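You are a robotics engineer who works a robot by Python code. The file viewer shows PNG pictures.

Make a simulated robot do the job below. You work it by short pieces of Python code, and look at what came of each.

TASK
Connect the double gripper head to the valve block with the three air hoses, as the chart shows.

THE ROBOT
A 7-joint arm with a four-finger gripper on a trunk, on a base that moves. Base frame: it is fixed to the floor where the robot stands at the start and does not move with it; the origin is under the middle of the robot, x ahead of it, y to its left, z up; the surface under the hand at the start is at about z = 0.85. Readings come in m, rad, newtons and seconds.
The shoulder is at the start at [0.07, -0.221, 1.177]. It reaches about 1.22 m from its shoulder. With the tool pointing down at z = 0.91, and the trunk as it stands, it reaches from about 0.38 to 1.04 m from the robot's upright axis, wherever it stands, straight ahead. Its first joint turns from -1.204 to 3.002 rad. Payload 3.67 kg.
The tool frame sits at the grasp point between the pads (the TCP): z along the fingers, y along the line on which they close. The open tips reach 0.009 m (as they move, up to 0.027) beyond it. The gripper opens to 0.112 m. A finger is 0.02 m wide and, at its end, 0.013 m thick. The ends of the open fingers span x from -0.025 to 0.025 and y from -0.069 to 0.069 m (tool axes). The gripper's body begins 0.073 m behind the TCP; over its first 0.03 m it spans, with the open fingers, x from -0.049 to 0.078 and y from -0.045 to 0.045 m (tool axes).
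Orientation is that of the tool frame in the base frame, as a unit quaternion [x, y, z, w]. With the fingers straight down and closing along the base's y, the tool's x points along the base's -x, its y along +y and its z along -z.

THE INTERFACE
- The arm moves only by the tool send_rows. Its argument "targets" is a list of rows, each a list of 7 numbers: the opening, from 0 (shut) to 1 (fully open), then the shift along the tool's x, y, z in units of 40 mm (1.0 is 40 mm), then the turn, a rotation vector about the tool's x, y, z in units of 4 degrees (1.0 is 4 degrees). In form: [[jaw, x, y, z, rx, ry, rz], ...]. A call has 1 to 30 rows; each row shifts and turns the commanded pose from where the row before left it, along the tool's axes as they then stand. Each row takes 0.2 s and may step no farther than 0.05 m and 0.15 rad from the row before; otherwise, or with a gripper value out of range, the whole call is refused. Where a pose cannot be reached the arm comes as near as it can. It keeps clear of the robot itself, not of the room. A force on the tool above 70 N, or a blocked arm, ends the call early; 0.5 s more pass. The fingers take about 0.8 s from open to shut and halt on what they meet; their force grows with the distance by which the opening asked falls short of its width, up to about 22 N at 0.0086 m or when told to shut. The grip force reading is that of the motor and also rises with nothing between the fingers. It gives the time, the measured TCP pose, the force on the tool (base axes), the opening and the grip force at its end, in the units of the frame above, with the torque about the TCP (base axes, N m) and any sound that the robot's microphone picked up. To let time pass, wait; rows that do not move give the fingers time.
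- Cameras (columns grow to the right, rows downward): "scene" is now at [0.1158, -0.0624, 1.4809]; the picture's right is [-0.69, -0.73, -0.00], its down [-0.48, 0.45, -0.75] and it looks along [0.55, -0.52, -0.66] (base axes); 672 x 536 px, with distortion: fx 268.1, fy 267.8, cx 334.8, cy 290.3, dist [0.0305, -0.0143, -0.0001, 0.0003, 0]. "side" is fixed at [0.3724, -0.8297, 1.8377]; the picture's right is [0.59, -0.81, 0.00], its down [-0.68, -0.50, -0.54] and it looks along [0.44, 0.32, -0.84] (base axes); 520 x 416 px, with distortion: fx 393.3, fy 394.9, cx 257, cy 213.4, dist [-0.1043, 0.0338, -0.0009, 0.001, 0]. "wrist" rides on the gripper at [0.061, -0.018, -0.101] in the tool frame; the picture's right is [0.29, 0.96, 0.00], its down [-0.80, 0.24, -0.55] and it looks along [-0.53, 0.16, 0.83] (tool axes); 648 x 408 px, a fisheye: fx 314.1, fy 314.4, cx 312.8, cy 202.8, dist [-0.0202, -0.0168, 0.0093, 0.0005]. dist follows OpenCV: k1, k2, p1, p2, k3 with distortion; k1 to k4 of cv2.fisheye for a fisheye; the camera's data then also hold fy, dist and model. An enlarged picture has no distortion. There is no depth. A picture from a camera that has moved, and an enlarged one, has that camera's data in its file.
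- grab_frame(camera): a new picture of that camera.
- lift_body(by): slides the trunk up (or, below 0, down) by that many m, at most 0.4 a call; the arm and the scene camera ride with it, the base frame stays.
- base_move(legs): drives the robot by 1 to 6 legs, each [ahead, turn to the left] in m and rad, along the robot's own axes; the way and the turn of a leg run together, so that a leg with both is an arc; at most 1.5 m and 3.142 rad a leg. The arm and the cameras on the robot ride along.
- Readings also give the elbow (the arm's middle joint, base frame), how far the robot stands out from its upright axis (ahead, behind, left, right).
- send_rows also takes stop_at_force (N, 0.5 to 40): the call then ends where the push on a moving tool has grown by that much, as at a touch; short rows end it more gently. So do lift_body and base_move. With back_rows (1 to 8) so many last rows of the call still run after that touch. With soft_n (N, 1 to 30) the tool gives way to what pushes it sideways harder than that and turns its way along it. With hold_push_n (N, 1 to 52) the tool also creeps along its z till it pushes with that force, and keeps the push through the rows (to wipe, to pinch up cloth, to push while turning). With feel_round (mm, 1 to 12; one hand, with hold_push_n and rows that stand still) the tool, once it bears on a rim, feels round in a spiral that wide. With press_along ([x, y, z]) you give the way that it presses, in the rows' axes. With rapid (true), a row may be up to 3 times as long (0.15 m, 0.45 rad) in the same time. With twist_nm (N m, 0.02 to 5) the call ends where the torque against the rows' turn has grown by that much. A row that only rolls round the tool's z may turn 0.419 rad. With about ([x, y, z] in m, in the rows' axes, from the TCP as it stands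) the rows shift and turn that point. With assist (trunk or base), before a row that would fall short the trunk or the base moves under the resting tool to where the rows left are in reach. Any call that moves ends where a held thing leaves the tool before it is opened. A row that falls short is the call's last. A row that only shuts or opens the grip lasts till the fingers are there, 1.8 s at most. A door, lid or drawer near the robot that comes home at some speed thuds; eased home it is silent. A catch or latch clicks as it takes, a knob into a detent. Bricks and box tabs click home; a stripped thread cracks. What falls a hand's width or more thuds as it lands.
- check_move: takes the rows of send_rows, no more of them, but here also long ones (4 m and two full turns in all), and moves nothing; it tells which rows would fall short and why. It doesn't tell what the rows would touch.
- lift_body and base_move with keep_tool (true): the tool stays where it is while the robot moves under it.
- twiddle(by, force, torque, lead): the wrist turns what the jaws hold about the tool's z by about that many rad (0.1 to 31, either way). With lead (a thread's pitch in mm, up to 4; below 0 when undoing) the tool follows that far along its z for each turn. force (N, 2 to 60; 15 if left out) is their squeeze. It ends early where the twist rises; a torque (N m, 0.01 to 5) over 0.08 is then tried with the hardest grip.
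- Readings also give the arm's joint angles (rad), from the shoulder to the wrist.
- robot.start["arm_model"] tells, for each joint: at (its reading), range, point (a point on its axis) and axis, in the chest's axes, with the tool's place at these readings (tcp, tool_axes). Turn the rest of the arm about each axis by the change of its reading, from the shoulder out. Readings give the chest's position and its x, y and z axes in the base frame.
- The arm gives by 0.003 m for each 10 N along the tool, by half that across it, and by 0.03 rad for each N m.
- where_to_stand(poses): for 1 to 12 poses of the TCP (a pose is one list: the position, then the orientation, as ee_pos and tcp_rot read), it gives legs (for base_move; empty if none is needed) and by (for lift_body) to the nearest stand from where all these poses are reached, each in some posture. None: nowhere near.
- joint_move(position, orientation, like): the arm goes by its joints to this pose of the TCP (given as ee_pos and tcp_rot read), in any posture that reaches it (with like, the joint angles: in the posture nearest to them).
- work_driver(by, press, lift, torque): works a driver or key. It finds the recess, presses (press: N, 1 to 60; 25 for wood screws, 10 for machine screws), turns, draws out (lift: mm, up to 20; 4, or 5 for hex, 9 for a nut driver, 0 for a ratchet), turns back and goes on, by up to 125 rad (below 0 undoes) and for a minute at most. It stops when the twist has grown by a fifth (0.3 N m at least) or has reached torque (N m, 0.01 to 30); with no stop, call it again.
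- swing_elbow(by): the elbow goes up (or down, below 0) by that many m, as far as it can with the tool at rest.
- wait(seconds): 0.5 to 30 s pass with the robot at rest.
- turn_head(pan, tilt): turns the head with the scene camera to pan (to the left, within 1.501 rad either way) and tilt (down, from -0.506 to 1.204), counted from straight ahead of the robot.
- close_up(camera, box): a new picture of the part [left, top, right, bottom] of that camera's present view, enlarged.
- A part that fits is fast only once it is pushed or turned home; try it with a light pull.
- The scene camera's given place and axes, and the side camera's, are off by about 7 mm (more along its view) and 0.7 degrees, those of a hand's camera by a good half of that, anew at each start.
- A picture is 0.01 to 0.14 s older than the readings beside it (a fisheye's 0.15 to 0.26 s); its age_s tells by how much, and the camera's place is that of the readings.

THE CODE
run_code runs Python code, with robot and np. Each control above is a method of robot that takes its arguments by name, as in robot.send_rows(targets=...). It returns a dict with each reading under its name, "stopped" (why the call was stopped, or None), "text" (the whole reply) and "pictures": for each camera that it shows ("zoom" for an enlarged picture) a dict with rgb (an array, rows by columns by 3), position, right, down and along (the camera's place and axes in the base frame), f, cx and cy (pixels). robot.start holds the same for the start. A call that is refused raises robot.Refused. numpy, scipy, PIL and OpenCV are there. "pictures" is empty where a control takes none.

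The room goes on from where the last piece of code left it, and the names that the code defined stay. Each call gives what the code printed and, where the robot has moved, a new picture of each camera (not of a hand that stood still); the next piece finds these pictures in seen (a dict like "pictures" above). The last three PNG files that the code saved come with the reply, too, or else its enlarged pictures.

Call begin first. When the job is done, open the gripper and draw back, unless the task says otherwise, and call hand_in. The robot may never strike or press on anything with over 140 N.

Request:
begin()

```text
The code runs in /workdir/runs/start0.
time_s: 0.0
ee_pos: [0.7137, -0.1719, 1.2477]
tcp_rot: [0.0, 1.0, 0.0, 0.0]
contact_force: [0.2, 0.0, -0.2]
ft_torque: [0.0, -0.02, -0.01]
gripper_width: 0.1121
grasp_force: 0.0
joint angles: [2.81, 0.012, 0.108, 1.721, -0.052, -1.093, 0.122]
elbow: [0.276, -0.2269, 1.6573]
trunk travel left (down, up): [-0.625, 0.215]
robot x, y, heading: [-0.0007, 0.0018, -0.002]
stands out: [0.769, 0.28, 0.3, 0.3]
chest position: [-0.0005, -0.0002, 1.1767]
chest axes: [[1.0, 0.0, -0.0002], [0.0, 1.0, 0.0003], [0.0002, -0.0003, 1.0]]
head pan, tilt: [-0.757, 0.721]
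at 0 s; pictures: scene, wrist, side
```

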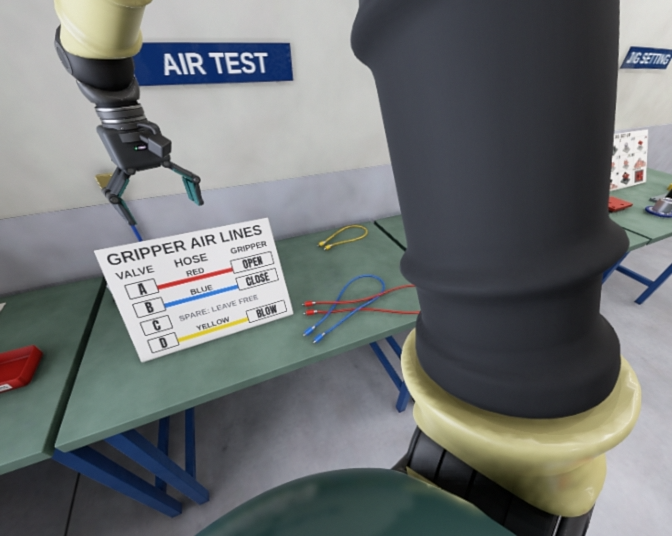

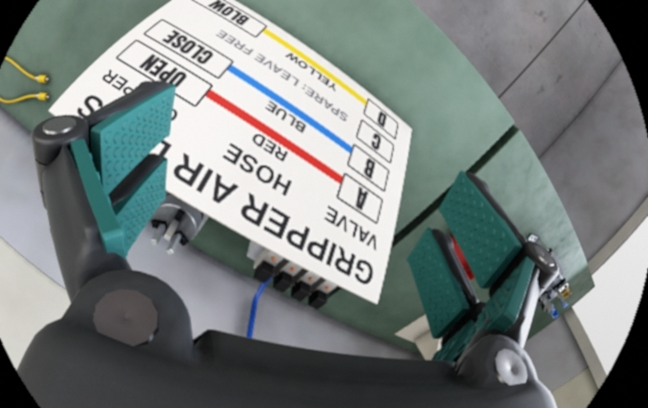

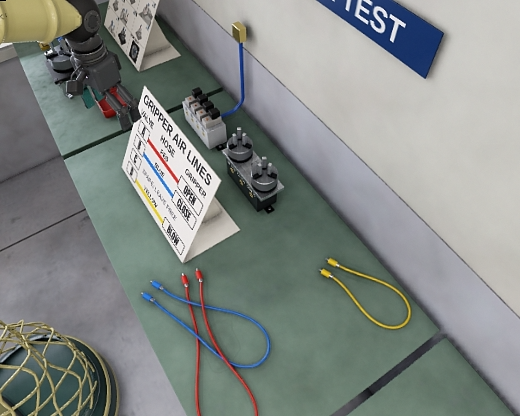

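```python
import numpy as np
from PIL import Image
print(robot.start.keys())
print(robot.start['arm_model'])
for k,v in robot.start['pictures'].items():
    print(k, {a:b for a,b in v.items() if a!='rgb'})
r=robot.close_up(camera='side', box=[170,70,310,220])
Image.fromarray(r['pictures']['zoom']['rgb']).save('z1.png')
print({a:b for a,b in r['pictures']['zoom'].items() if a!='rgb'}, r['pictures']['zoom']['rgb'].shape)
r=robot.close_up(camera='side', box=[120,240,290,416])
Image.fromarray(r['pictures']['zoom']['rgb']).save('z2.png')
r=robot.close_up(camera='scene', box=[80,200,310,380])
Image.fromarray(r['pictures']['zoom']['rgb']).save('z3.png')
```

```text
dict_keys(['stopped', 'text', 'time_s', 'ee_pos', 'tcp_rot', 'contact_force', 'ft_torque', 'gripper_width', 'grasp_force', 'joint angles', 'elbow', 'trunk travel left (down, up)', 'robot x, y, heading', 'stands out', 'chest position', 'chest axes', 'head pan, tilt', 'pictures', 'arm_model'])
{'at': [2.81015, 0.01204, 0.10786, 1.72124, -0.05219, -1.0924, 0.12217], 'range': [[-1.15192, 2.96706], [-0.40143, 2.56563], [-2.56563, 2.56563], [0.03491, 2.51327], [-2.86234, 2.86234], [-2.00713, 2.00713], [-3.00197, 3.00197]], 'point': [[0.0698, -0.1359, 0.0001], [0.0698, -0.2212, 0.0002], [0.1206, -0.223, 0.1477], [0.2733, -0.2234, 0.4801], [0.4256, -0.2066, 0.4418], [0.7132, -0.1713, 0.2916], [0.7132, -0.1713, 0.2366]], 'axis': [[0.0, -1.0, 0.0003], [0.9456, -0.0001, -0.3252], [0.3252, -0.0118, 0.9456], [-0.0979, 0.9941, 0.0461], [0.8812, 0.1081, -0.4602], [0.1219, -0.9925, 0.0003], [0.0001, -0.0003, -1.0]], 'slides': [False, False, False, False, False, False, False], 'tcp': [0.7132, -0.1714, 0.0701], 'tool_axes': [[-1.0, 0.0, -0.0001], [0.0, 1.0, -0.0003], [0.0001, -0.0003, -1.0]]}
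scene {'position': array([ 0.1158, -0.0624,  1.4809]), 'right': array([-6.869e-01, -7.268e-01, -1.000e-04]), 'down': array([-0.4795,  0.4533, -0.7514]), 'along': array([ 0.5461, -0.5161, -0.6599]), 'f': 268.1, 'cx': 334.8, 'cy': 290.3, 'fy': 267.8, 'dist': array([ 0.0305, -0.0143, -0.0001,  0.0003,  0.    ]), 'model': 'radial', 'age_s': 0.1}
wrist {'position': array([ 0.6518, -0.1899,  1.3472]), 'right': array([-0.2873,  0.9579, -0.    ]), 'down': array([0.7984, 0.2395, 0.5524]), 'along': array([ 0.5291,  0.1586, -0.8336]), 'f': 314.1, 'cx': 312.8, 'cy': 202.8, 'fy': 314.4, 'dist': array([-0.0202, -0.0168,  0.0093,  0.0005]), 'model': 'fisheye', 'age_s': 0.198}
side {'position': array([ 0.3724, -0.8297,  1.8377]), 'right': array([ 0.5894, -0.8078,  0.    ]), 'down': array([-0.6791, -0.4955, -0.5416]), 'along': array([ 0.4375,  0.3192, -0.8407]), 'f': 393.3, 'cx': 257.0, 'cy': 213.4, 'fy': 394.9, 'dist': array([-0.1043,  0.0338, -0.0009,  0.001 ,  0.    ]), 'model': 'radial', 'age_s': 0.104}
{'position': array([ 0.3724, -0.8297,  1.8377]), 'right': array([ 0.5894, -0.8078,  0.    ]), 'down': array([-0.6791, -0.4955, -0.5416]), 'along': array([ 0.4375,  0.3192, -0.8407]), 'f': 1079.2, 'cx': 307.9, 'cy': 399.0, 'age_s': 0.104} (417, 520, 3)
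at 0 s; pictures: z1.png, z2.png, z3.png
```

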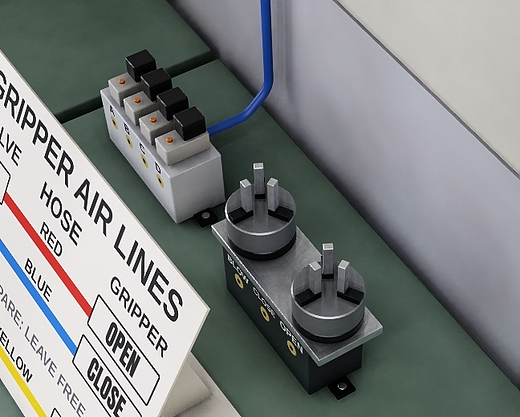

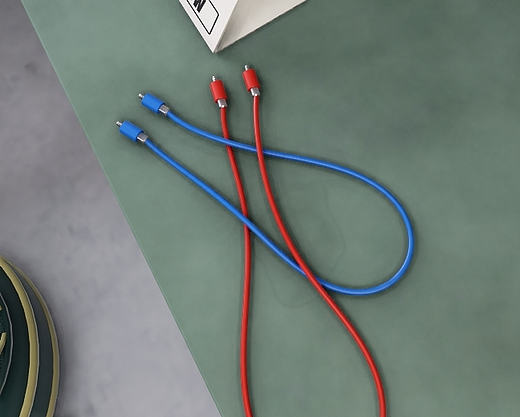

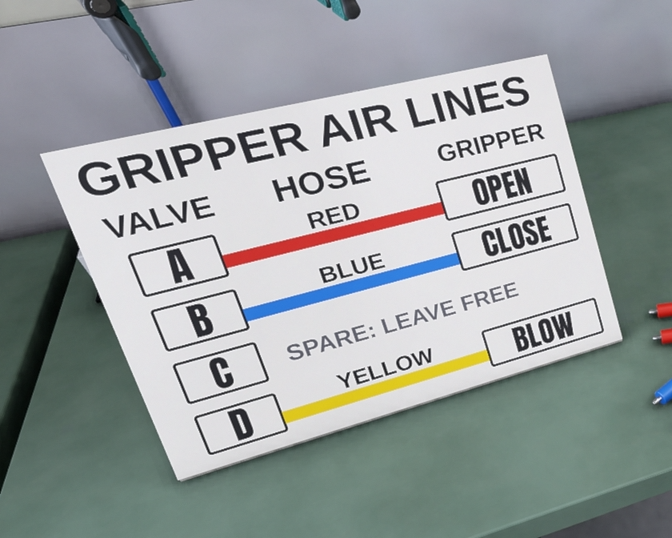

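```python
import cv2
from scipy.spatial.transform import Rotation as Rot
np.set_printoptions(precision=4, suppress=True, linewidth=150)
def ray(p, uv):
    u,v=uv
    K=np.array([[p['f'],0,p['cx']],[0,p.get('fy',p['f']),p['cy']],[0,0,1.]])
    pt=np.array([[[u,v]]],float)
    m=p.get('model')
    if m=='fisheye': x=cv2.fisheye.undistortPoints(pt,K,np.array(p['dist'],float))[0,0]
    elif m=='radial': x=cv2.undistortPoints(pt,K,np.array(p['dist'],float))[0,0]
    else: x=np.array([(u-p['cx'])/K[0,0],(v-p['cy'])/K[1,1]])
    d=np.array(p['right'])*x[0]+np.array(p['down'])*x[1]+np.array(p['along'])
    return np.array(p['position']), d/np.linalg.norm(d)
def onz(p,uv,z):
    o,d=ray(p,uv); return o+d*(z-o[2])/d[2]
def onplane(p,uv,pt,n):
    o,d=ray(p,uv); n=np.array(n,float); return o+d*((np.array(pt)-o)@n)/(d@n)
def tri(*obs):
    A=np.zeros((3,3));b=np.zeros(3);R=[]
    for p,uv in obs:
        o,d=ray(p,uv);M=np.eye(3)-np.outer(d,d);A+=M;b+=M@o;R.append((o,M))
    X=np.linalg.solve(A,b)
    return X,[round(float(np.linalg.norm(M@(X-o))),4) for o,M in R]
def proj(p,X):
    X=np.atleast_2d(np.array(X,float))-np.array(p['position'])
    c=np.stack([X@p['right'],X@p['down'],X@p['along']],1)
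    K=np.array([[p['f'],0,p['cx']],[0,p.get('fy',p['f']),p['cy']],[0,0,1.]])
    m=p.get('model')
    if m=='fisheye': return cv2.fisheye.projectPoints(c[:,None,:],np.zeros(3),np.zeros(3),K,np.array(p['dist'],float))[0][:,0]
    d=np.array(p['dist'],float) if m=='radial' else np.zeros(5)
    return cv2.projectPoints(c,np.zeros(3),np.zeros(3),K,d)[0][:,0]
def zoom(cam,box,name=None):
    p=robot.close_up(camera=cam,box=[int(b) for b in box])['pictures']['zoom']
    if name: Image.fromarray(p['rgb']).save(name)
    return p
S0=robot.start['pictures']
sd,sc,wr=S0['side'],S0['scene'],S0['wrist']
print('chart TL',tri((sd,(146,86)),(sc,(94,251)),(wr,(379,304))))
print('chart TR',tri((sd,(221,177)),(sc,(268,218))))
print('chart BR',tri((sd,(184,262)),(sc,(293,314))))
print('chart BL',tri((sd,(122,168)),(sc,(142,363)),(wr,(411,129))))
print('yellow1',tri((sd,(324,272)),(sc,(328,247))))
print('blue1',tri((sd,(146,296)),(sc,(318,339))))
for n,uv in dict(backR=(240,231),valve=(225,150),grip=(268,209),yel=(330,262),blue=(155,284),red=(185,280),red2=(199,275),tabedge1=(63,157),tabedge2=(185,416),back1=(221,89),back2=(443,335)).items():
    print(n,onz(sd,uv,0.85))
z=zoom('side',[175,80,235,160],'z1.png')
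z=zoom('side',[215,120,295,215],'z2.png')
z=zoom('side',[310,245,420,335],'z3.png')
```

```text
chart TL (array([ 0.9236, -0.0254,  1.1075]), [0.0121, 0.0095, 0.0031])
chart TR (array([ 0.7827, -0.4262,  1.1165]), [0.0036, 0.0036])
chart BR (array([ 0.6426, -0.3803,  0.8472]), [0.0053, 0.0053])
chart BL (array([0.7761, 0.0237, 0.8426]), [0.009, 0.0082, 0.0032])
yellow1 (array([ 0.839 , -0.7138,  0.8667]), [0.0062, 0.0062])
blue1 (array([ 0.505 , -0.3689,  0.8551]), [0.005, 0.005])
backR [ 0.8083 -0.4505  0.85  ]
valve [ 1.0262 -0.2202  0.85  ]
grip [ 0.9186 -0.4722  0.85  ]
yel [ 0.8766 -0.713   0.85  ]
blue [ 0.5408 -0.3651  0.85  ]
red [ 0.5984 -0.4231  0.85  ]
red2 [ 0.6323 -0.4442  0.85  ]
tabedge1 [0.6812 0.2103 0.85  ]
tabedge2 [ 0.3428 -0.6461  0.85  ]
back1 [ 1.2578 -0.0143  0.85  ]
back2 [ 0.8686 -1.0563  0.85  ]
at 0 s; pictures: z1.png, z2.png, z3.png
```

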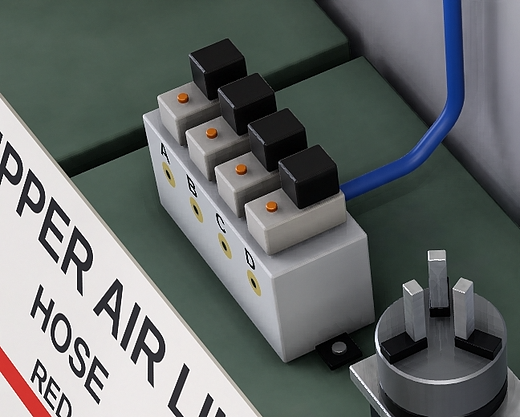

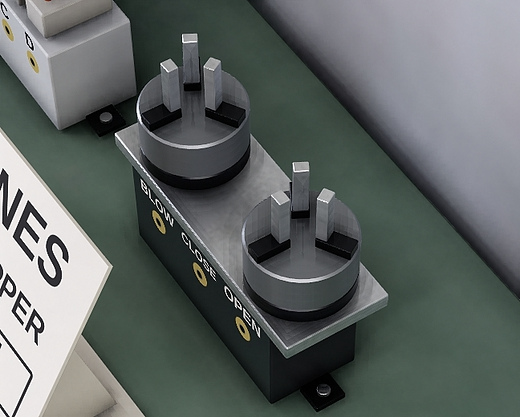

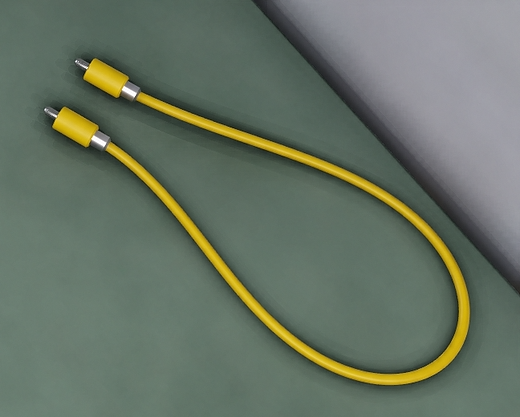

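```python
r=robot.base_move(legs=[[0,0.09],[0.21,0],[0,-0.465]])
print(r['text'])
r=robot.turn_head(pan=-0.45,tilt=0.85)
print(r['text'])
```

```text
time_s: 3.7
ee_pos: [0.8051, -0.4078, 1.2465]
tcp_rot: [0.191, 0.982, 0.0, 0.0]
contact_force: [-0.2, -0.9, 0.1]
ft_torque: [0.01, 0.0, 0.02]
gripper_width: 0.1121
grasp_force: 0.0
joint angles: [2.81, 0.012, 0.108, 1.723, -0.052, -1.091, 0.122]
elbow: [0.3774, -0.2907, 1.6565]
trunk travel left (down, up): [-0.625, 0.215]
robot x, y, heading: [0.2085, 0.0244, -0.386]
stands out: [0.769, 0.28, 0.3, 0.3]
chest position: [0.2076, 0.0196, 1.1772]
chest axes: [[0.9267, -0.3757, -0.0002], [0.3757, 0.9267, 0.0], [0.0002, -0.0001, 1.0]]
head pan, tilt: [-0.757, 0.721]
time_s: 4.9
ee_pos: [0.8054, -0.4077, 1.2465]
tcp_rot: [0.191, 0.982, 0.0, 0.0]
contact_force: [0.4, 0.4, 0.6]
ft_torque: [-0.02, -0.01, 0.02]
gripper_width: 0.1121
grasp_force: 0.0
joint angles: [2.81, 0.012, 0.108, 1.723, -0.052, -1.091, 0.122]
elbow: [0.3784, -0.2877, 1.6574]
trunk travel left (down, up): [-0.625, 0.215]
robot x, y, heading: [0.2086, 0.0244, -0.384]
stands out: [0.769, 0.28, 0.3, 0.3]
chest position: [0.2075, 0.0194, 1.1772]
chest axes: [[0.9271, -0.3747, -0.0002], [0.3747, 0.9271, 0.0002], [0.0001, -0.0003, 1.0]]
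head pan, tilt: [-0.45, 0.85]
at 5 s; pictures: scene, wrist, side
```

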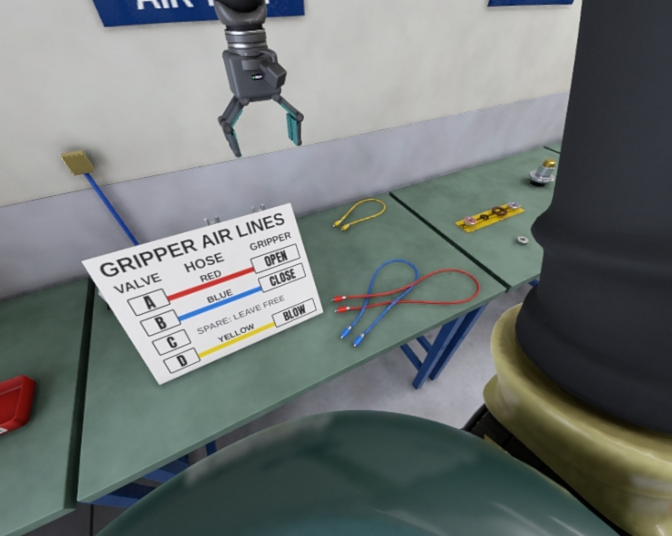

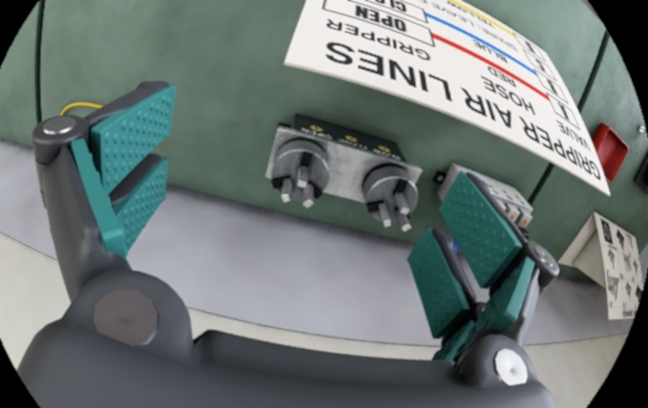

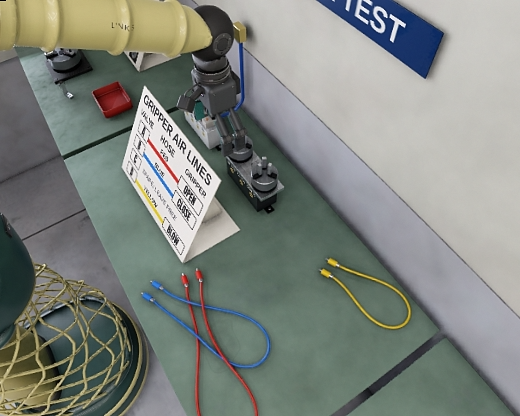

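```python
last=r
def Rm(q): return Rot.from_quat(q).as_matrix()
R0=Rm([0,1,0,0])
def Rz(a): return Rot.from_euler('z',a).as_matrix()
def pose(): return np.array(last['ee_pos']), Rm(last['tcp_rot'])
JAW=1.0
def mkrows(p0,R0_,p1,R1,jaw,step=0.03,astep=0.12,nmin=1):
    dp=np.array(p1)-p0; rv=Rot.from_matrix(R0_.T@R1).as_rotvec()
    n=max(nmin,int(np.ceil(np.linalg.norm(dp)/step)),int(np.ceil(np.linalg.norm(rv)/astep)))
    rows=[];Rc=R0_.copy()
    for i in range(n):
        rows.append([float(jaw)]+list(map(float,Rc.T@dp/n/0.04))+list(map(float,rv/n/np.radians(4))))
        Rc=Rc@Rot.from_rotvec(rv/n).as_matrix()
    return rows
def brief(r):
    print('t',r['time_s'],'pos',np.array(r['ee_pos']),'q',np.array(r['tcp_rot']),'F',r['contact_force'],'T',r['ft_torque'],'w',r['gripper_width'],'g',r['grasp_force'],'stop:',r['stopped'])
    ex=[l for l in r['text'].split('\n') if not l.startswith(('time_s','ee_pos','tcp_rot','contact_force','ft_torque','gripper_width','grasp_force','joint angles','elbow','trunk travel','robot x','stands out','chest','head pan'))]
    if ex: print('   ',ex)
def send(rows,quiet=False,**kw):
    global last
    for i in range(0,len(rows),30):
        last=robot.send_rows(targets=rows[i:i+30],**kw)
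        if last['stopped']: break
    if not quiet or last['stopped']: brief(last)
    return last
def goto(p1,R1=None,jaw=None,step=0.03,astep=0.12,quiet=False,**kw):
    global JAW
    p0,Rc=pose()
    if R1 is None: R1=Rc
    if jaw is not None: JAW=jaw
    return send(mkrows(p0,Rc,p1,R1,JAW,step,astep),quiet=quiet,**kw)
def grab(cam): return robot.grab_frame(camera=cam)['pictures'][cam]
z=zoom('scene',[200,10,320,170],'z1.png')
z=zoom('wrist',[250,95,440,245],'z2.png'); zw1=z
print({a:b for a,b in z.items() if a!='rgb'}, z['rgb'].shape)
z=zoom('scene',[310,180,500,360],'z3.png')
```

```text
{'position': array([ 0.7415, -0.4024,  1.3482]), 'right': array([0.0928, 0.9957, 0.0004]), 'down': array([ 0.8281, -0.0774,  0.5553]), 'along': array([ 0.5529, -0.0512, -0.8317]), 'f': 976.7, 'cx': 206.7, 'cy': 440.3, 'age_s': 0.182} (648, 648, 3)
at 5 s; pictures: z1.png, z2.png, z3.png
```

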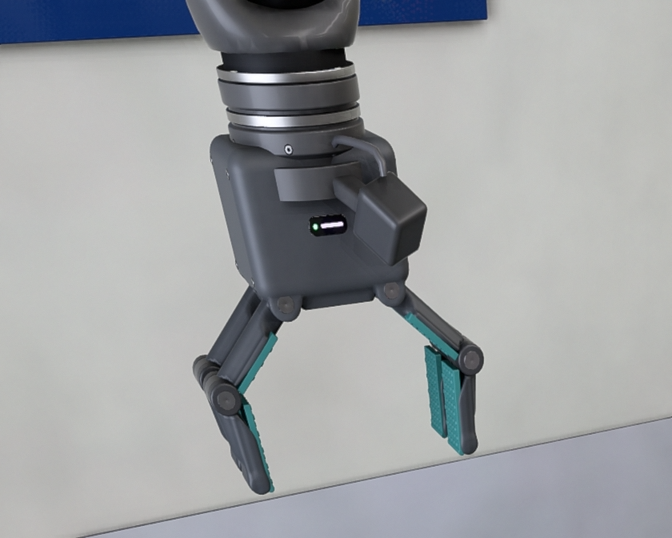

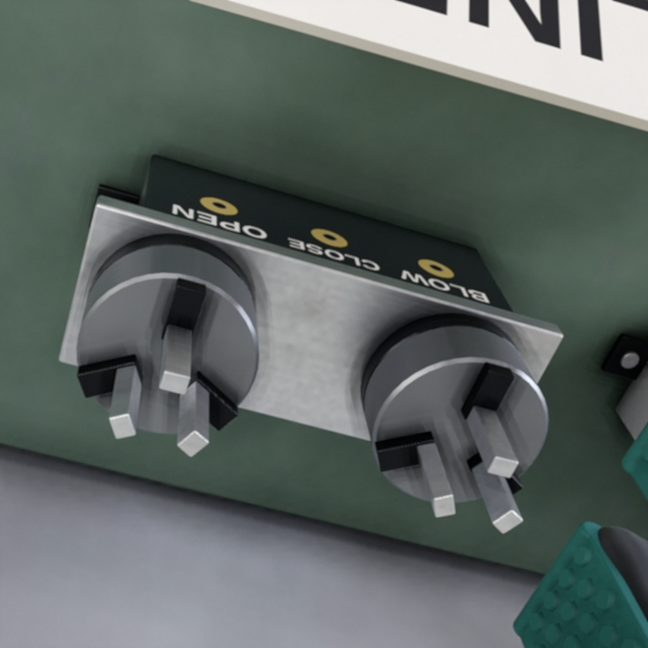

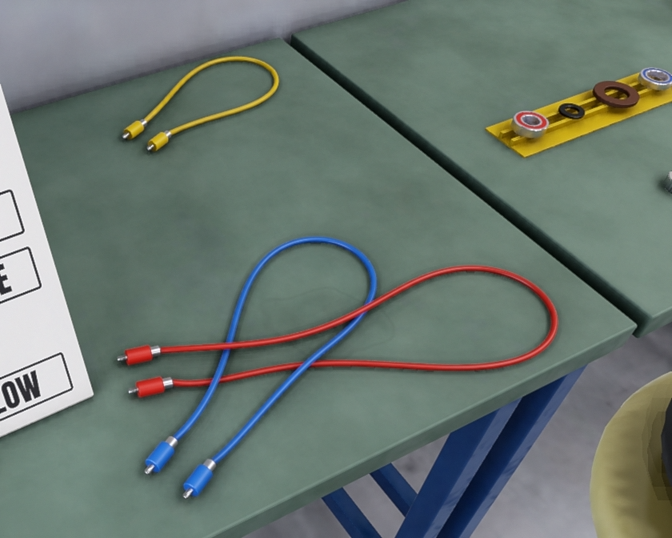

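```python
TH=-0.375
U=np.array([np.cos(TH),np.sin(TH),0]);V=np.array([-np.sin(TH),np.cos(TH),0]);Z=np.array([0,0,1.])
def W(u,v,z): return u*U+v*V+z*Z
def T(p): p=np.array(p); return np.array([p@U,p@V,p[2]])
def RT(yaw): return Rz(TH+yaw)@R0
print(T(pose()[0]))
goto(W(0.93,0.22,1.2465),RT(0))
w2=grab('wrist'); Image.fromarray(w2['rgb']).save('w2.png')
zw2=zoom('wrist',[230,80,420,230],'z2.png')
```

```text
[ 0.8988 -0.0844  1.2465]
t 7.6 pos [ 0.945  -0.1355  1.246 ] q [0.188 0.982 0.001 0.   ] F [-1.2, 0.3, 1.1] T [0.03, -0.02, -0.01] w 0.1121 g 0.2 stop: None
    ["joints allow a turn about the tool's z of: [0.175, -4.189]"]
at 8 s; pictures: scene, wrist, side, w2.png, z2.png
```

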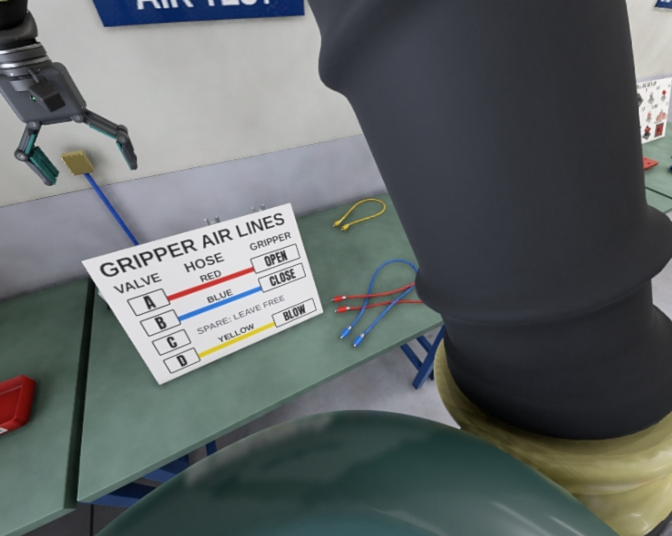

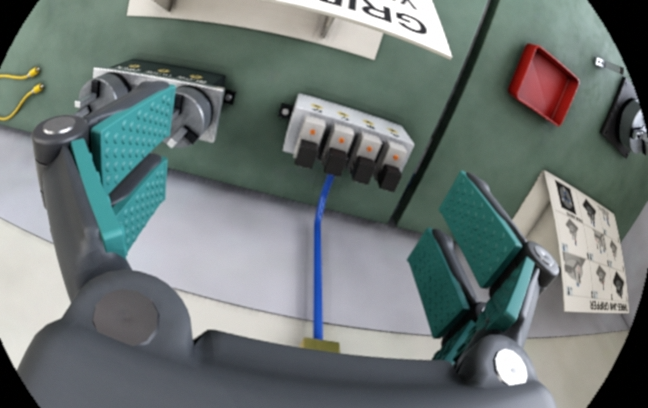

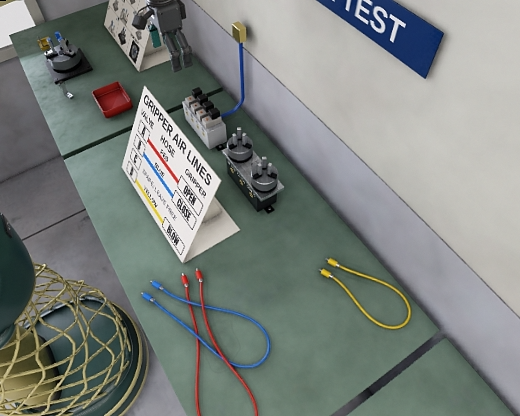

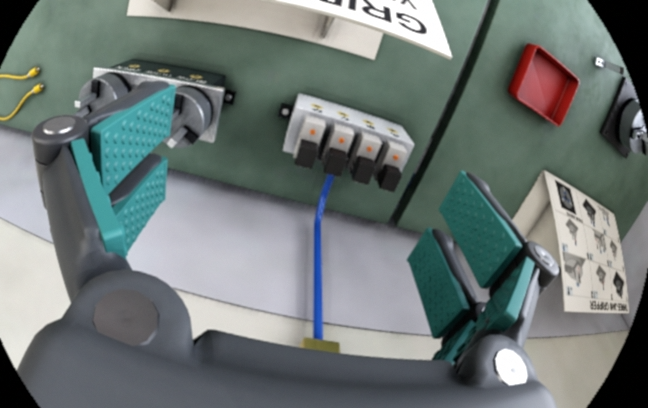

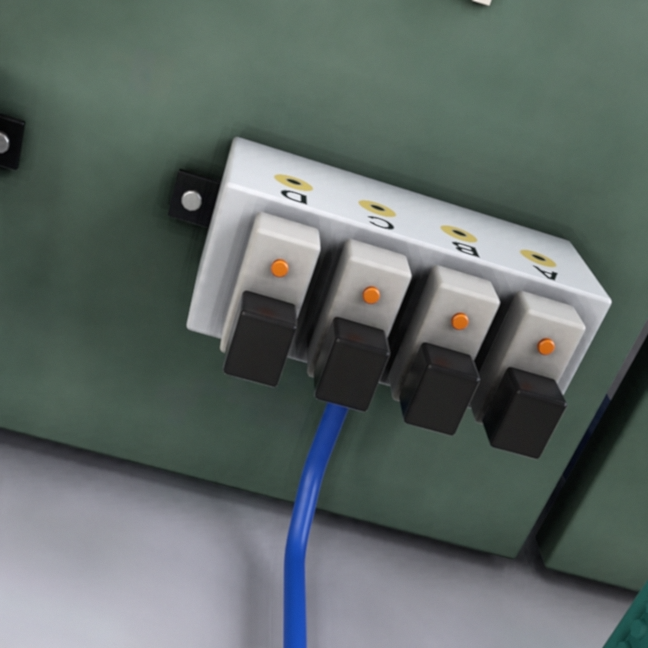

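```python
print(last['text'])
zs1=zoom('side',[175,80,235,160]); zs2=zoom('side',[215,120,295,215])
for n,a,b in [('A',(169,174),(538,258)),('B',(197,209),(458,233)),('C',(225,245),(377,208)),('D',(254,282),(293,182)),('cornerBR',(284,365),(236,137))]:
    X,e=tri((zs1,a),(zw2,b)); print(n,T(X),e)
for n,a,b in [('BLOW',(159,221),(436,269)),('CLOSE',(200,275),(329,238)),('OPEN',(243,328),(219,206)),('cornerBR',(271,402),(153,154)),('plateR',(287,350),(99,203)),('plateL',(116,134),(562,335))]:
    X,e=tri((zs2,a),(zw1,b)); print(n,T(X),e)
for n,uv in dict(footR=(128,15),footL=(373,59)).items(): print(n,T(onz(w2,uv,0.85)))
print('TL',T(tri((w2,(452,57)),(wr,(379,304)),(sd,(146,86)))[0]))
```

```text
time_s: 7.6
ee_pos: [0.945, -0.1355, 1.246]
tcp_rot: [0.188, 0.982, 0.001, 0.0]
contact_force: [-1.2, 0.3, 1.1]
ft_torque: [0.03, -0.02, -0.01]
gripper_width: 0.1121
grasp_force: 0.2
joint angles: [2.642, -0.213, 0.463, 1.396, -0.052, -1.208, 0.515]
elbow: [0.4849, -0.195, 1.6056]
joints allow a turn about the tool's z of: [0.175, -4.189]
trunk travel left (down, up): [-0.625, 0.215]
robot x, y, heading: [0.2085, 0.0244, -0.384]
stands out: [0.805, 0.28, 0.3, 0.302]
chest position: [0.2079, 0.0176, 1.1769]
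chest axes: [[0.9271, -0.3749, -0.0002], [0.3749, 0.9271, 0.001], [-0.0002, -0.0011, 1.0]]
head pan, tilt: [-0.45, 0.85]
A [0.9999 0.3763 0.872 ] [0.0005, 0.0005]
B [0.9985 0.3311 0.8767] [0.0009, 0.0009]
C [0.9973 0.2879 0.8801] [0.001, 0.001]
D [0.9963 0.2449 0.8834] [0.0012, 0.0012]
cornerBR [0.9964 0.2151 0.8319] [0.0009, 0.0009]
BLOW [1.0074 0.0742 0.864 ] [0.0007, 0.0007]
CLOSE [1.0045 0.0116 0.8711] [0.0006, 0.0006]
OPEN [ 1.0018 -0.0487  0.8796] [0.0002, 0.0002]
cornerBR [ 1.0006 -0.0852  0.8347] [0.0009, 0.0009]
plateR [ 1.     -0.106   0.9241] [0.0004, 0.0004]
plateL [1.0144 0.1445 0.8875] [0.0016, 0.0016]
footR [ 0.91   -0.1134  0.85  ]
footL [0.9001 0.3085 0.85  ]
TL [0.8632 0.3097 1.1075]
at 8 s; pictures: 018_zoom.png, 019_zoom.png
```

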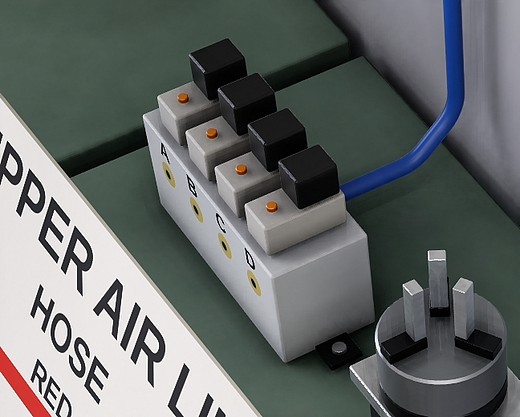

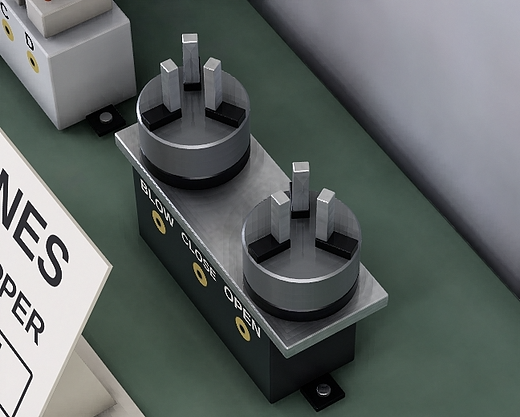

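```python
zoom('side',[160,150,260,270],'z1.png')
goto(W(1.03,0.1,1.27),RT(0))
w3=grab('wrist')
zw3=zoom('wrist',[170,0,480,200],'z2.png')
print(last['text'])
```

```text
t 9.4 pos [ 0.9953 -0.2851  1.2711] q [0.188 0.982 0.001 0.   ] F [0.6, 0.4, 0.2] T [-0.02, -0.02, 0.01] w 0.1121 g 0.1 stop: None
    ["joints allow a turn about the tool's z of: [1.047, -3.84]"]
time_s: 9.4
ee_pos: [0.9953, -0.2851, 1.2711]
tcp_rot: [0.188, 0.982, 0.001, 0.0]
contact_force: [0.6, 0.4, 0.2]
ft_torque: [-0.02, -0.02, 0.01]
gripper_width: 0.1121
grasp_force: 0.1
joint angles: [2.51, -0.096, 0.36, 1.19, -0.14, -1.328, 0.374]
elbow: [0.5209, -0.2783, 1.5721]
joints allow a turn about the tool's z of: [1.047, -3.84]
trunk travel left (down, up): [-0.625, 0.215]
robot x, y, heading: [0.2085, 0.0244, -0.384]
stands out: [0.902, 0.28, 0.3, 0.3]
chest position: [0.2088, 0.0195, 1.1767]
chest axes: [[0.9271, -0.3747, 0.0001], [0.3747, 0.9271, -0.0002], [0.0, 0.0003, 1.0]]
head pan, tilt: [-0.45, 0.85]
at 9 s; pictures: scene, wrist, side, z1.png, z2.png
```

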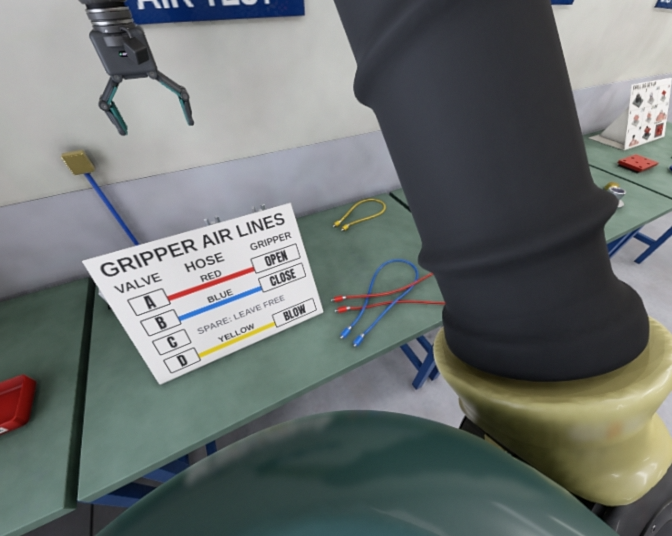

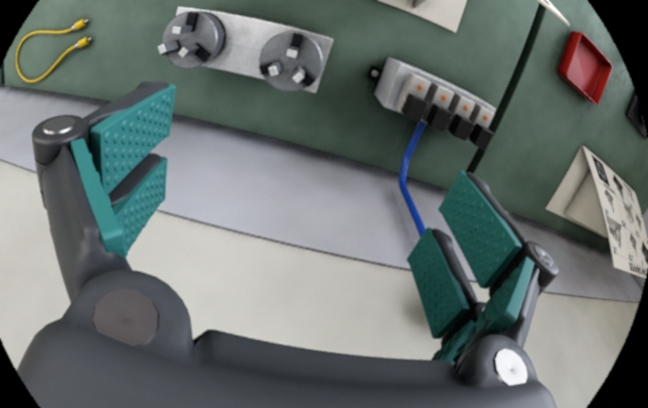

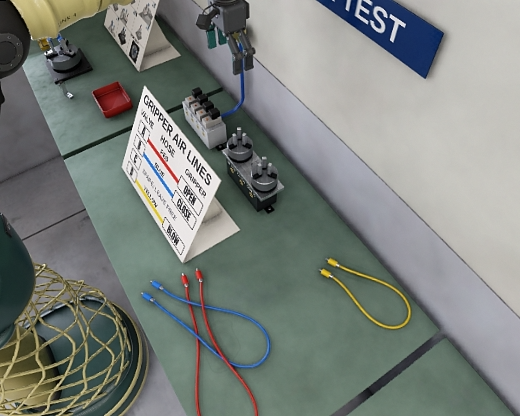

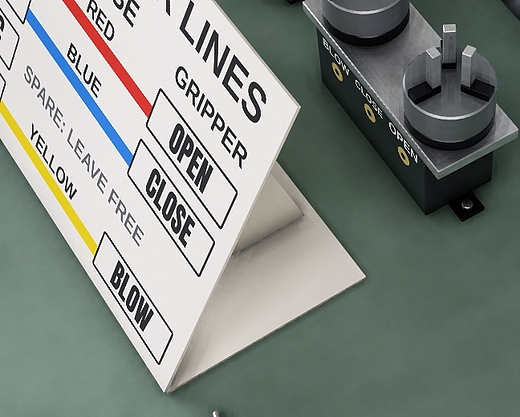

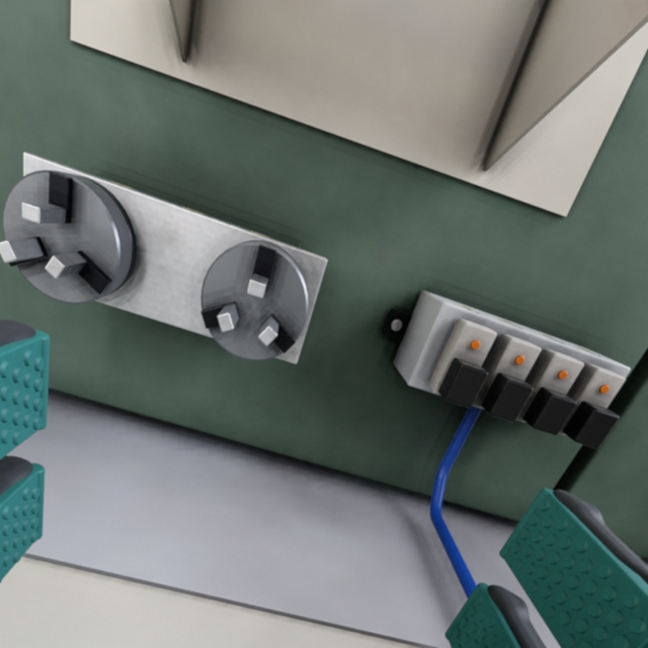

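```python
views=[]
def snap(tag,targets,half=55):
    w=grab('wrist'); p,R=pose()
    d=dict(tag=tag,w=w,p=p,R=R,z=[])
    for X in targets:
        uv=proj(w,X)[0]
        if not(20<uv[0]<628 and 10<uv[1]<398): continue
        cx_=np.clip(uv[0],half,648-half); cy_=np.clip(uv[1],half,408-half)
        d['z'].append(zoom('wrist',[cx_-half,cy_-half,cx_+half,cy_+half]))
    views.append(d); return d
def sheet(ims,name,cols=3,size=432):
    rows=(len(ims)+cols-1)//cols
    S=Image.new('RGB',(cols*size,rows*size))
    for i,im in enumerate(ims):
        I=Image.fromarray(im); I.thumbnail((size,size)); S.paste(I,((i%cols)*size,(i//cols)*size))
    S.save(name)
tg=[W(0.99,0.29,0.91),W(0.98,0.01,0.9)]
ims=[]
for (u,v,z,yaw) in [(0.92,0.12,1.17,0),(0.92,0.3,1.17,-0.15),(0.92,0.15,1.17,0.6),(0.93,0.0,1.17,1.2),(0.93,-0.12,1.17,0.7),(0.92,-0.02,1.17,0.0)]:
    goto(W(u,v,z),RT(yaw)); last=robot.wait(seconds=0.5)
    d=snap((u,v,z,yaw),tg,half=75); ims+= [zz['rgb'] for zz in d['z']]
    print(last['joint angles'],len(d['z']))
sheet(ims,'s.png',cols=4,size=380)
```

```text
t 11.0 pos [ 0.8999 -0.2259  1.1679] q [0.182 0.983 0.    0.   ] F [0.3, 0.5, 0.0] T [-0.02, 0.01, -0.04] w 0.1121 g 0.1 stop: None
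    ["joints allow a turn about the tool's z of: [0.698, -4.189]"]
[2.634, -0.101, 0.398, 1.621, -0.124, -1.018, 0.447] 2
t 13.4 pos [ 0.9676 -0.0575  1.1706] q [ 0.259  0.966 -0.004  0.003] F [-0.3, 1.0, 0.1] T [0.01, 0.0, 0.04] w 0.1121 g 0.1 stop: None
    ["joints allow a turn about the tool's z of: [0.0, -4.363]"]
[2.51, -0.237, 0.623, 1.374, -0.22, -1.129, 0.871] 2
t 15.7 pos [ 0.9095 -0.1978  1.1704] q [-0.113  0.994  0.001  0.   ] F [-0.1, -0.1, -0.4] T [-0.01, 0.0, 0.03] w 0.1121 g 0.0 stop: None
    ["joints allow a turn about the tool's z of: [1.92, -3.665]"]
[2.498, 0.08, 0.686, 1.599, -0.497, -1.11, 0.176] 2
t 18.0 pos [ 0.8669 -0.3392  1.171 ] q [-0.402  0.916  0.    -0.004] F [-0.3, -0.7, -0.3] T [-0.02, 0.02, 0.0] w 0.1121 g 0.1 stop: None
    ["joints allow a turn about the tool's z of: [3.316, -2.793]"]
[2.464, 0.363, 0.714, 1.679, -0.73, -1.201, -0.44] 2
t 20.1 pos [ 0.821  -0.4531  1.1684] q [-0.159  0.987 -0.002  0.   ] F [-0.5, -0.8, -0.2] T [0.01, 0.0, -0.02] w 0.1121 g 0.1 stop: None
    ["joints allow a turn about the tool's z of: [3.491, -3.142]"]
[2.566, 0.456, 0.51, 1.724, -0.702, -1.152, -0.124] 2
t 22.3 pos [ 0.8491 -0.3545  1.1712] q [0.186 0.983 0.001 0.   ] F [-1.6, 0.2, 0.5] T [-0.03, 0.02, 0.0] w 0.1121 g 0.1 stop: None
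    ["joints allow a turn about the tool's z of: [2.269, -4.014]"]
[2.609, 0.227, 0.461, 1.723, -0.475, -1.054, 0.546] 2
at 23 s; pictures: scene, wrist, side, s.png
```

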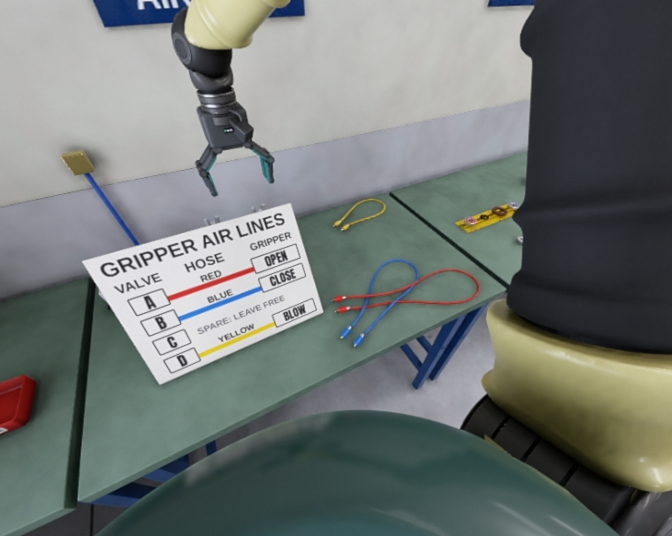

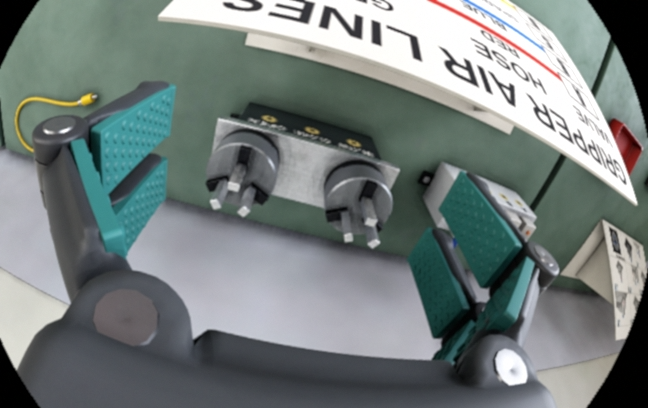

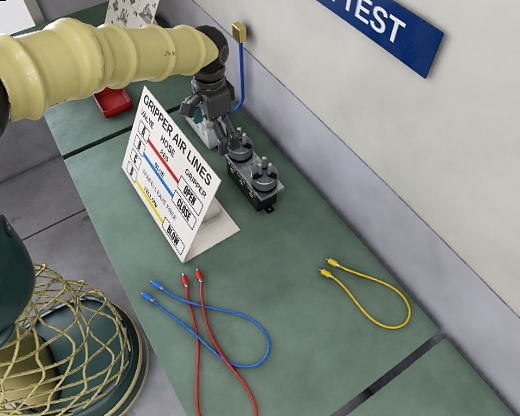

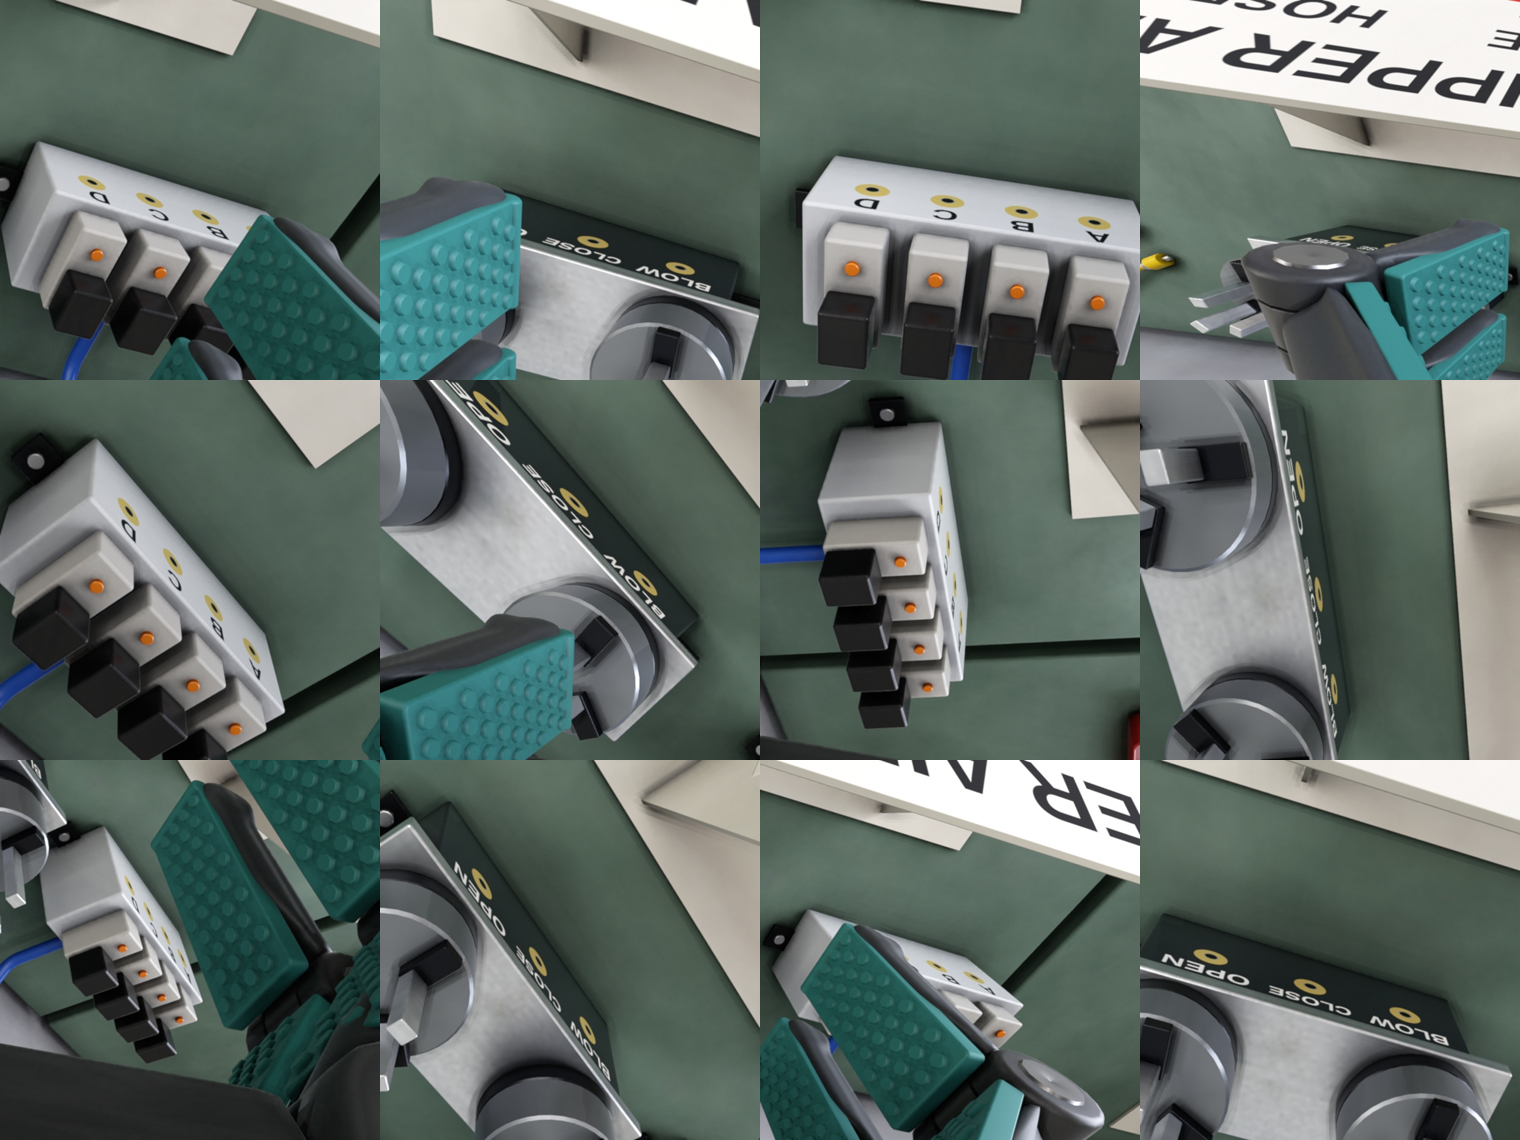

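```python
from scipy import ndimage as ndi
from scipy.optimize import least_squares
def blobs(rgb,kind,minA=30):
    hsv=cv2.cvtColor(rgb,cv2.COLOR_RGB2HSV).astype(int);H,Sa,Va=hsv[...,0],hsv[...,1],hsv[...,2]
    if kind=='orange': m=(H>=5)&(H<=18)&(Sa>130)&(Va>110)
    if kind=='ring': m=(H>=19)&(H<=35)&(Sa>70)&(Va>70)
    m=ndi.binary_fill_holes(ndi.binary_closing(m,iterations=1))
    L,n=ndi.label(m);out=[]
    for i in range(1,n+1):
        ys,xs=np.nonzero(L==i)
        if len(xs)>=minA: out.append((xs.mean(),ys.mean(),len(xs)))
    return out
allz=[zz for d in views for zz in d['z']]+[zw1,zw2,zw3]
for i,zz in enumerate(allz):
    print(i,'or',[(round(a,1),round(b,1),c,T(onz(zz,(a,b),0.965)).round(3).tolist()) for a,b,c in blobs(zz['rgb'],'orange')])
    print(i,'ring',[(round(a,1),round(b,1),c,T(onz(zz,(a,b),0.9)).round(3).tolist()) for a,b,c in blobs(zz['rgb'],'ring')])
```

```text
0 or [(np.float64(164.2), np.float64(434.4), 356, [1.008, 0.24, 0.965]), (np.float64(272.9), np.float64(465.1), 315, [1.009, 0.28, 0.965])]
0 ring [(np.float64(156.1), np.float64(311.3), 576, [0.992, 0.245, 0.9]), (np.float64(254.6), np.float64(341.2), 537, [0.992, 0.286, 0.9]), (np.float64(350.1), np.float64(370.1), 510, [0.993, 0.326, 0.9]), (np.float64(423.8), np.float64(388.2), 32, [0.991, 0.358, 0.9])]
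1 or []
1 ring [(np.float64(362.5), np.float64(412.3), 798, [0.991, 0.001, 0.9]), (np.float64(511.6), np.float64(457.4), 747, [0.991, 0.057, 0.9])]
2 or [(np.float64(157.1), np.float64(458.0), 538, [1.005, 0.244, 0.965]), (np.float64(298.8), np.float64(477.7), 519, [1.006, 0.284, 0.965]), (np.float64(437.9), np.float64(497.2), 504, [1.006, 0.323, 0.965]), (np.float64(574.9), np.float64(516.3), 484, [1.006, 0.363, 0.965])]
2 ring [(np.float64(191.2), np.float64(324.0), 865, [0.989, 0.243, 0.9]), (np.float64(319.1), np.float64(343.0), 847, [0.99, 0.284, 0.9]), (np.float64(445.3), np.float64(361.7), 824, [0.99, 0.324, 0.9]), (np.float64(569.5), np.float64(380.0), 806, [0.99, 0.365, 0.9])]
3 or []
3 ring [(np.float64(344.5), np.float64(405.3), 306, [0.987, -0.055, 0.9]), (np.float64(424.4), np.float64(416.7), 79, [0.987, -0.005, 0.9]), (np.float64(26.5), np.float64(446.1), 1035, [1.047, -0.283, 0.9]), (np.float64(3.0), np.float64(458.1), 38, [1.059, -0.305, 0.9])]
4 or [(np.float64(164.2), np.float64(351.8), 451, [1.01, 0.24, 0.965]), (np.float64(250.5), np.float64(440.7), 370, [1.011, 0.28, 0.965]), (np.float64(329.0), np.float64(521.5), 332, [1.011, 0.319, 0.965]), (np.float64(401.1), np.float64(595.8), 285, [1.011, 0.359, 0.965])]
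4 ring [(np.float64(218.5), np.float64(224.4), 652, [0.994, 0.244, 0.9]), (np.float64(294.0), np.float64(309.6), 565, [0.994, 0.285, 0.9]), (np.float64(363.8), np.float64(388.5), 488, [0.994, 0.325, 0.9]), (np.float64(428.2), np.float64(461.3), 437, [0.994, 0.366, 0.9])]
5 or []
5 ring [(np.float64(188.2), np.float64(47.9), 1163, [0.992, -0.056, 0.9]), (np.float64(330.5), np.float64(208.5), 909, [0.992, -0.0, 0.9]), (np.float64(452.1), np.float64(345.9), 733, [0.992, 0.056, 0.9])]
6 or [(np.float64(239.0), np.float64(309.9), 267, [1.015, 0.239, 0.965]), (np.float64(256.3), np.float64(389.0), 215, [1.016, 0.278, 0.965]), (np.float64(271.6), np.float64(460.4), 181, [1.016, 0.318, 0.965]), (np.float64(285.7), np.float64(525.4), 148, [1.016, 0.358, 0.965])]
6 ring [(np.float64(307.7), np.float64(204.3), 138, [0.998, 0.247, 0.9]), (np.float64(320.2), np.float64(280.2), 109, [0.998, 0.288, 0.9]), (np.float64(331.6), np.float64(349.3), 81, [0.998, 0.328, 0.9]), (np.float64(342.1), np.float64(412.0), 53, [0.998, 0.368, 0.9])]
7 or []
7 ring [(np.float64(272.8), np.float64(173.1), 744, [0.996, -0.053, 0.9]), (np.float64(304.2), np.float64(365.0), 572, [0.996, 0.003, 0.9]), (np.float64(330.7), np.float64(526.6), 449, [0.997, 0.059, 0.9])]
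8 or [(np.float64(208.5), np.float64(321.0), 129, [1.013, 0.236, 0.965]), (np.float64(243.5), np.float64(365.1), 109, [1.013, 0.276, 0.965]), (np.float64(276.1), np.float64(405.8), 94, [1.013, 0.316, 0.965]), (np.float64(306.5), np.float64(443.7), 83, [1.013, 0.356, 0.965])]
8 ring [(np.float64(220.3), np.float64(213.8), 108, [0.996, 0.247, 0.9]), (np.float64(252.5), np.float64(258.5), 105, [0.996, 0.289, 0.9]), (np.float64(281.9), np.float64(299.1), 90, [0.996, 0.329, 0.9]), (np.float64(309.9), np.float64(337.7), 73, [0.996, 0.37, 0.9])]
9 or []
9 ring [(np.float64(173.2), np.float64(210.9), 820, [0.995, -0.052, 0.9]), (np.float64(268.9), np.float64(343.4), 687, [0.995, 0.004, 0.9]), (np.float64(353.5), np.float64(460.5), 591, [0.995, 0.06, 0.9])]
10 or [(np.float64(410.2), np.float64(467.1), 131, [1.011, 0.359, 0.965])]
10 ring [(np.float64(301.0), np.float64(351.8), 214, [0.994, 0.329, 0.9]), (np.float64(364.2), np.float64(370.8), 199, [0.994, 0.37, 0.9])]
11 or []
11 ring [(np.float64(120.1), np.float64(335.7), 1065, [0.992, -0.053, 0.9]), (np.float64(289.5), np.float64(386.4), 980, [0.992, 0.003, 0.9]), (np.float64(451.4), np.float64(435.0), 919, [0.993, 0.059, 0.9])]
12 or []
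12 ring [(np.float64(218.4), np.float64(205.6), 456, [0.994, -0.051, 0.9]), (np.float64(328.9), np.float64(237.5), 429, [0.995, 0.005, 0.9]), (np.float64(435.5), np.float64(268.1), 413, [0.995, 0.061, 0.9])]
13 or [(np.float64(279.0), np.float64(267.8), 235, [1.008, 0.242, 0.965]), (np.float64(370.4), np.float64(294.8), 225, [1.008, 0.282, 0.965]), (np.float64(459.1), np.float64(320.9), 219, [1.009, 0.322, 0.965]), (np.float64(545.3), np.float64(346.2), 208, [1.009, 0.362, 0.965])]
13 ring [(np.float64(292.8), np.float64(182.2), 290, [0.991, 0.243, 0.9]), (np.float64(376.7), np.float64(208.2), 269, [0.991, 0.284, 0.9]), (np.float64(458.4), np.float64(233.6), 258, [0.991, 0.325, 0.9]), (np.float64(537.6), np.float64(258.1), 246, [0.992, 0.366, 0.9])]
14 or [(np.float64(474.6), np.float64(344.5), 56, [1.01, 0.244, 0.965]), (np.float64(519.2), np.float64(359.8), 58, [1.01, 0.284, 0.965]), (np.float64(562.3), np.float64(374.5), 52, [1.01, 0.324, 0.965]), (np.float64(604.0), np.float64(388.6), 49, [1.01, 0.363, 0.965])]
14 ring []
at 23 s; pictures: none, as the robot has not moved
```

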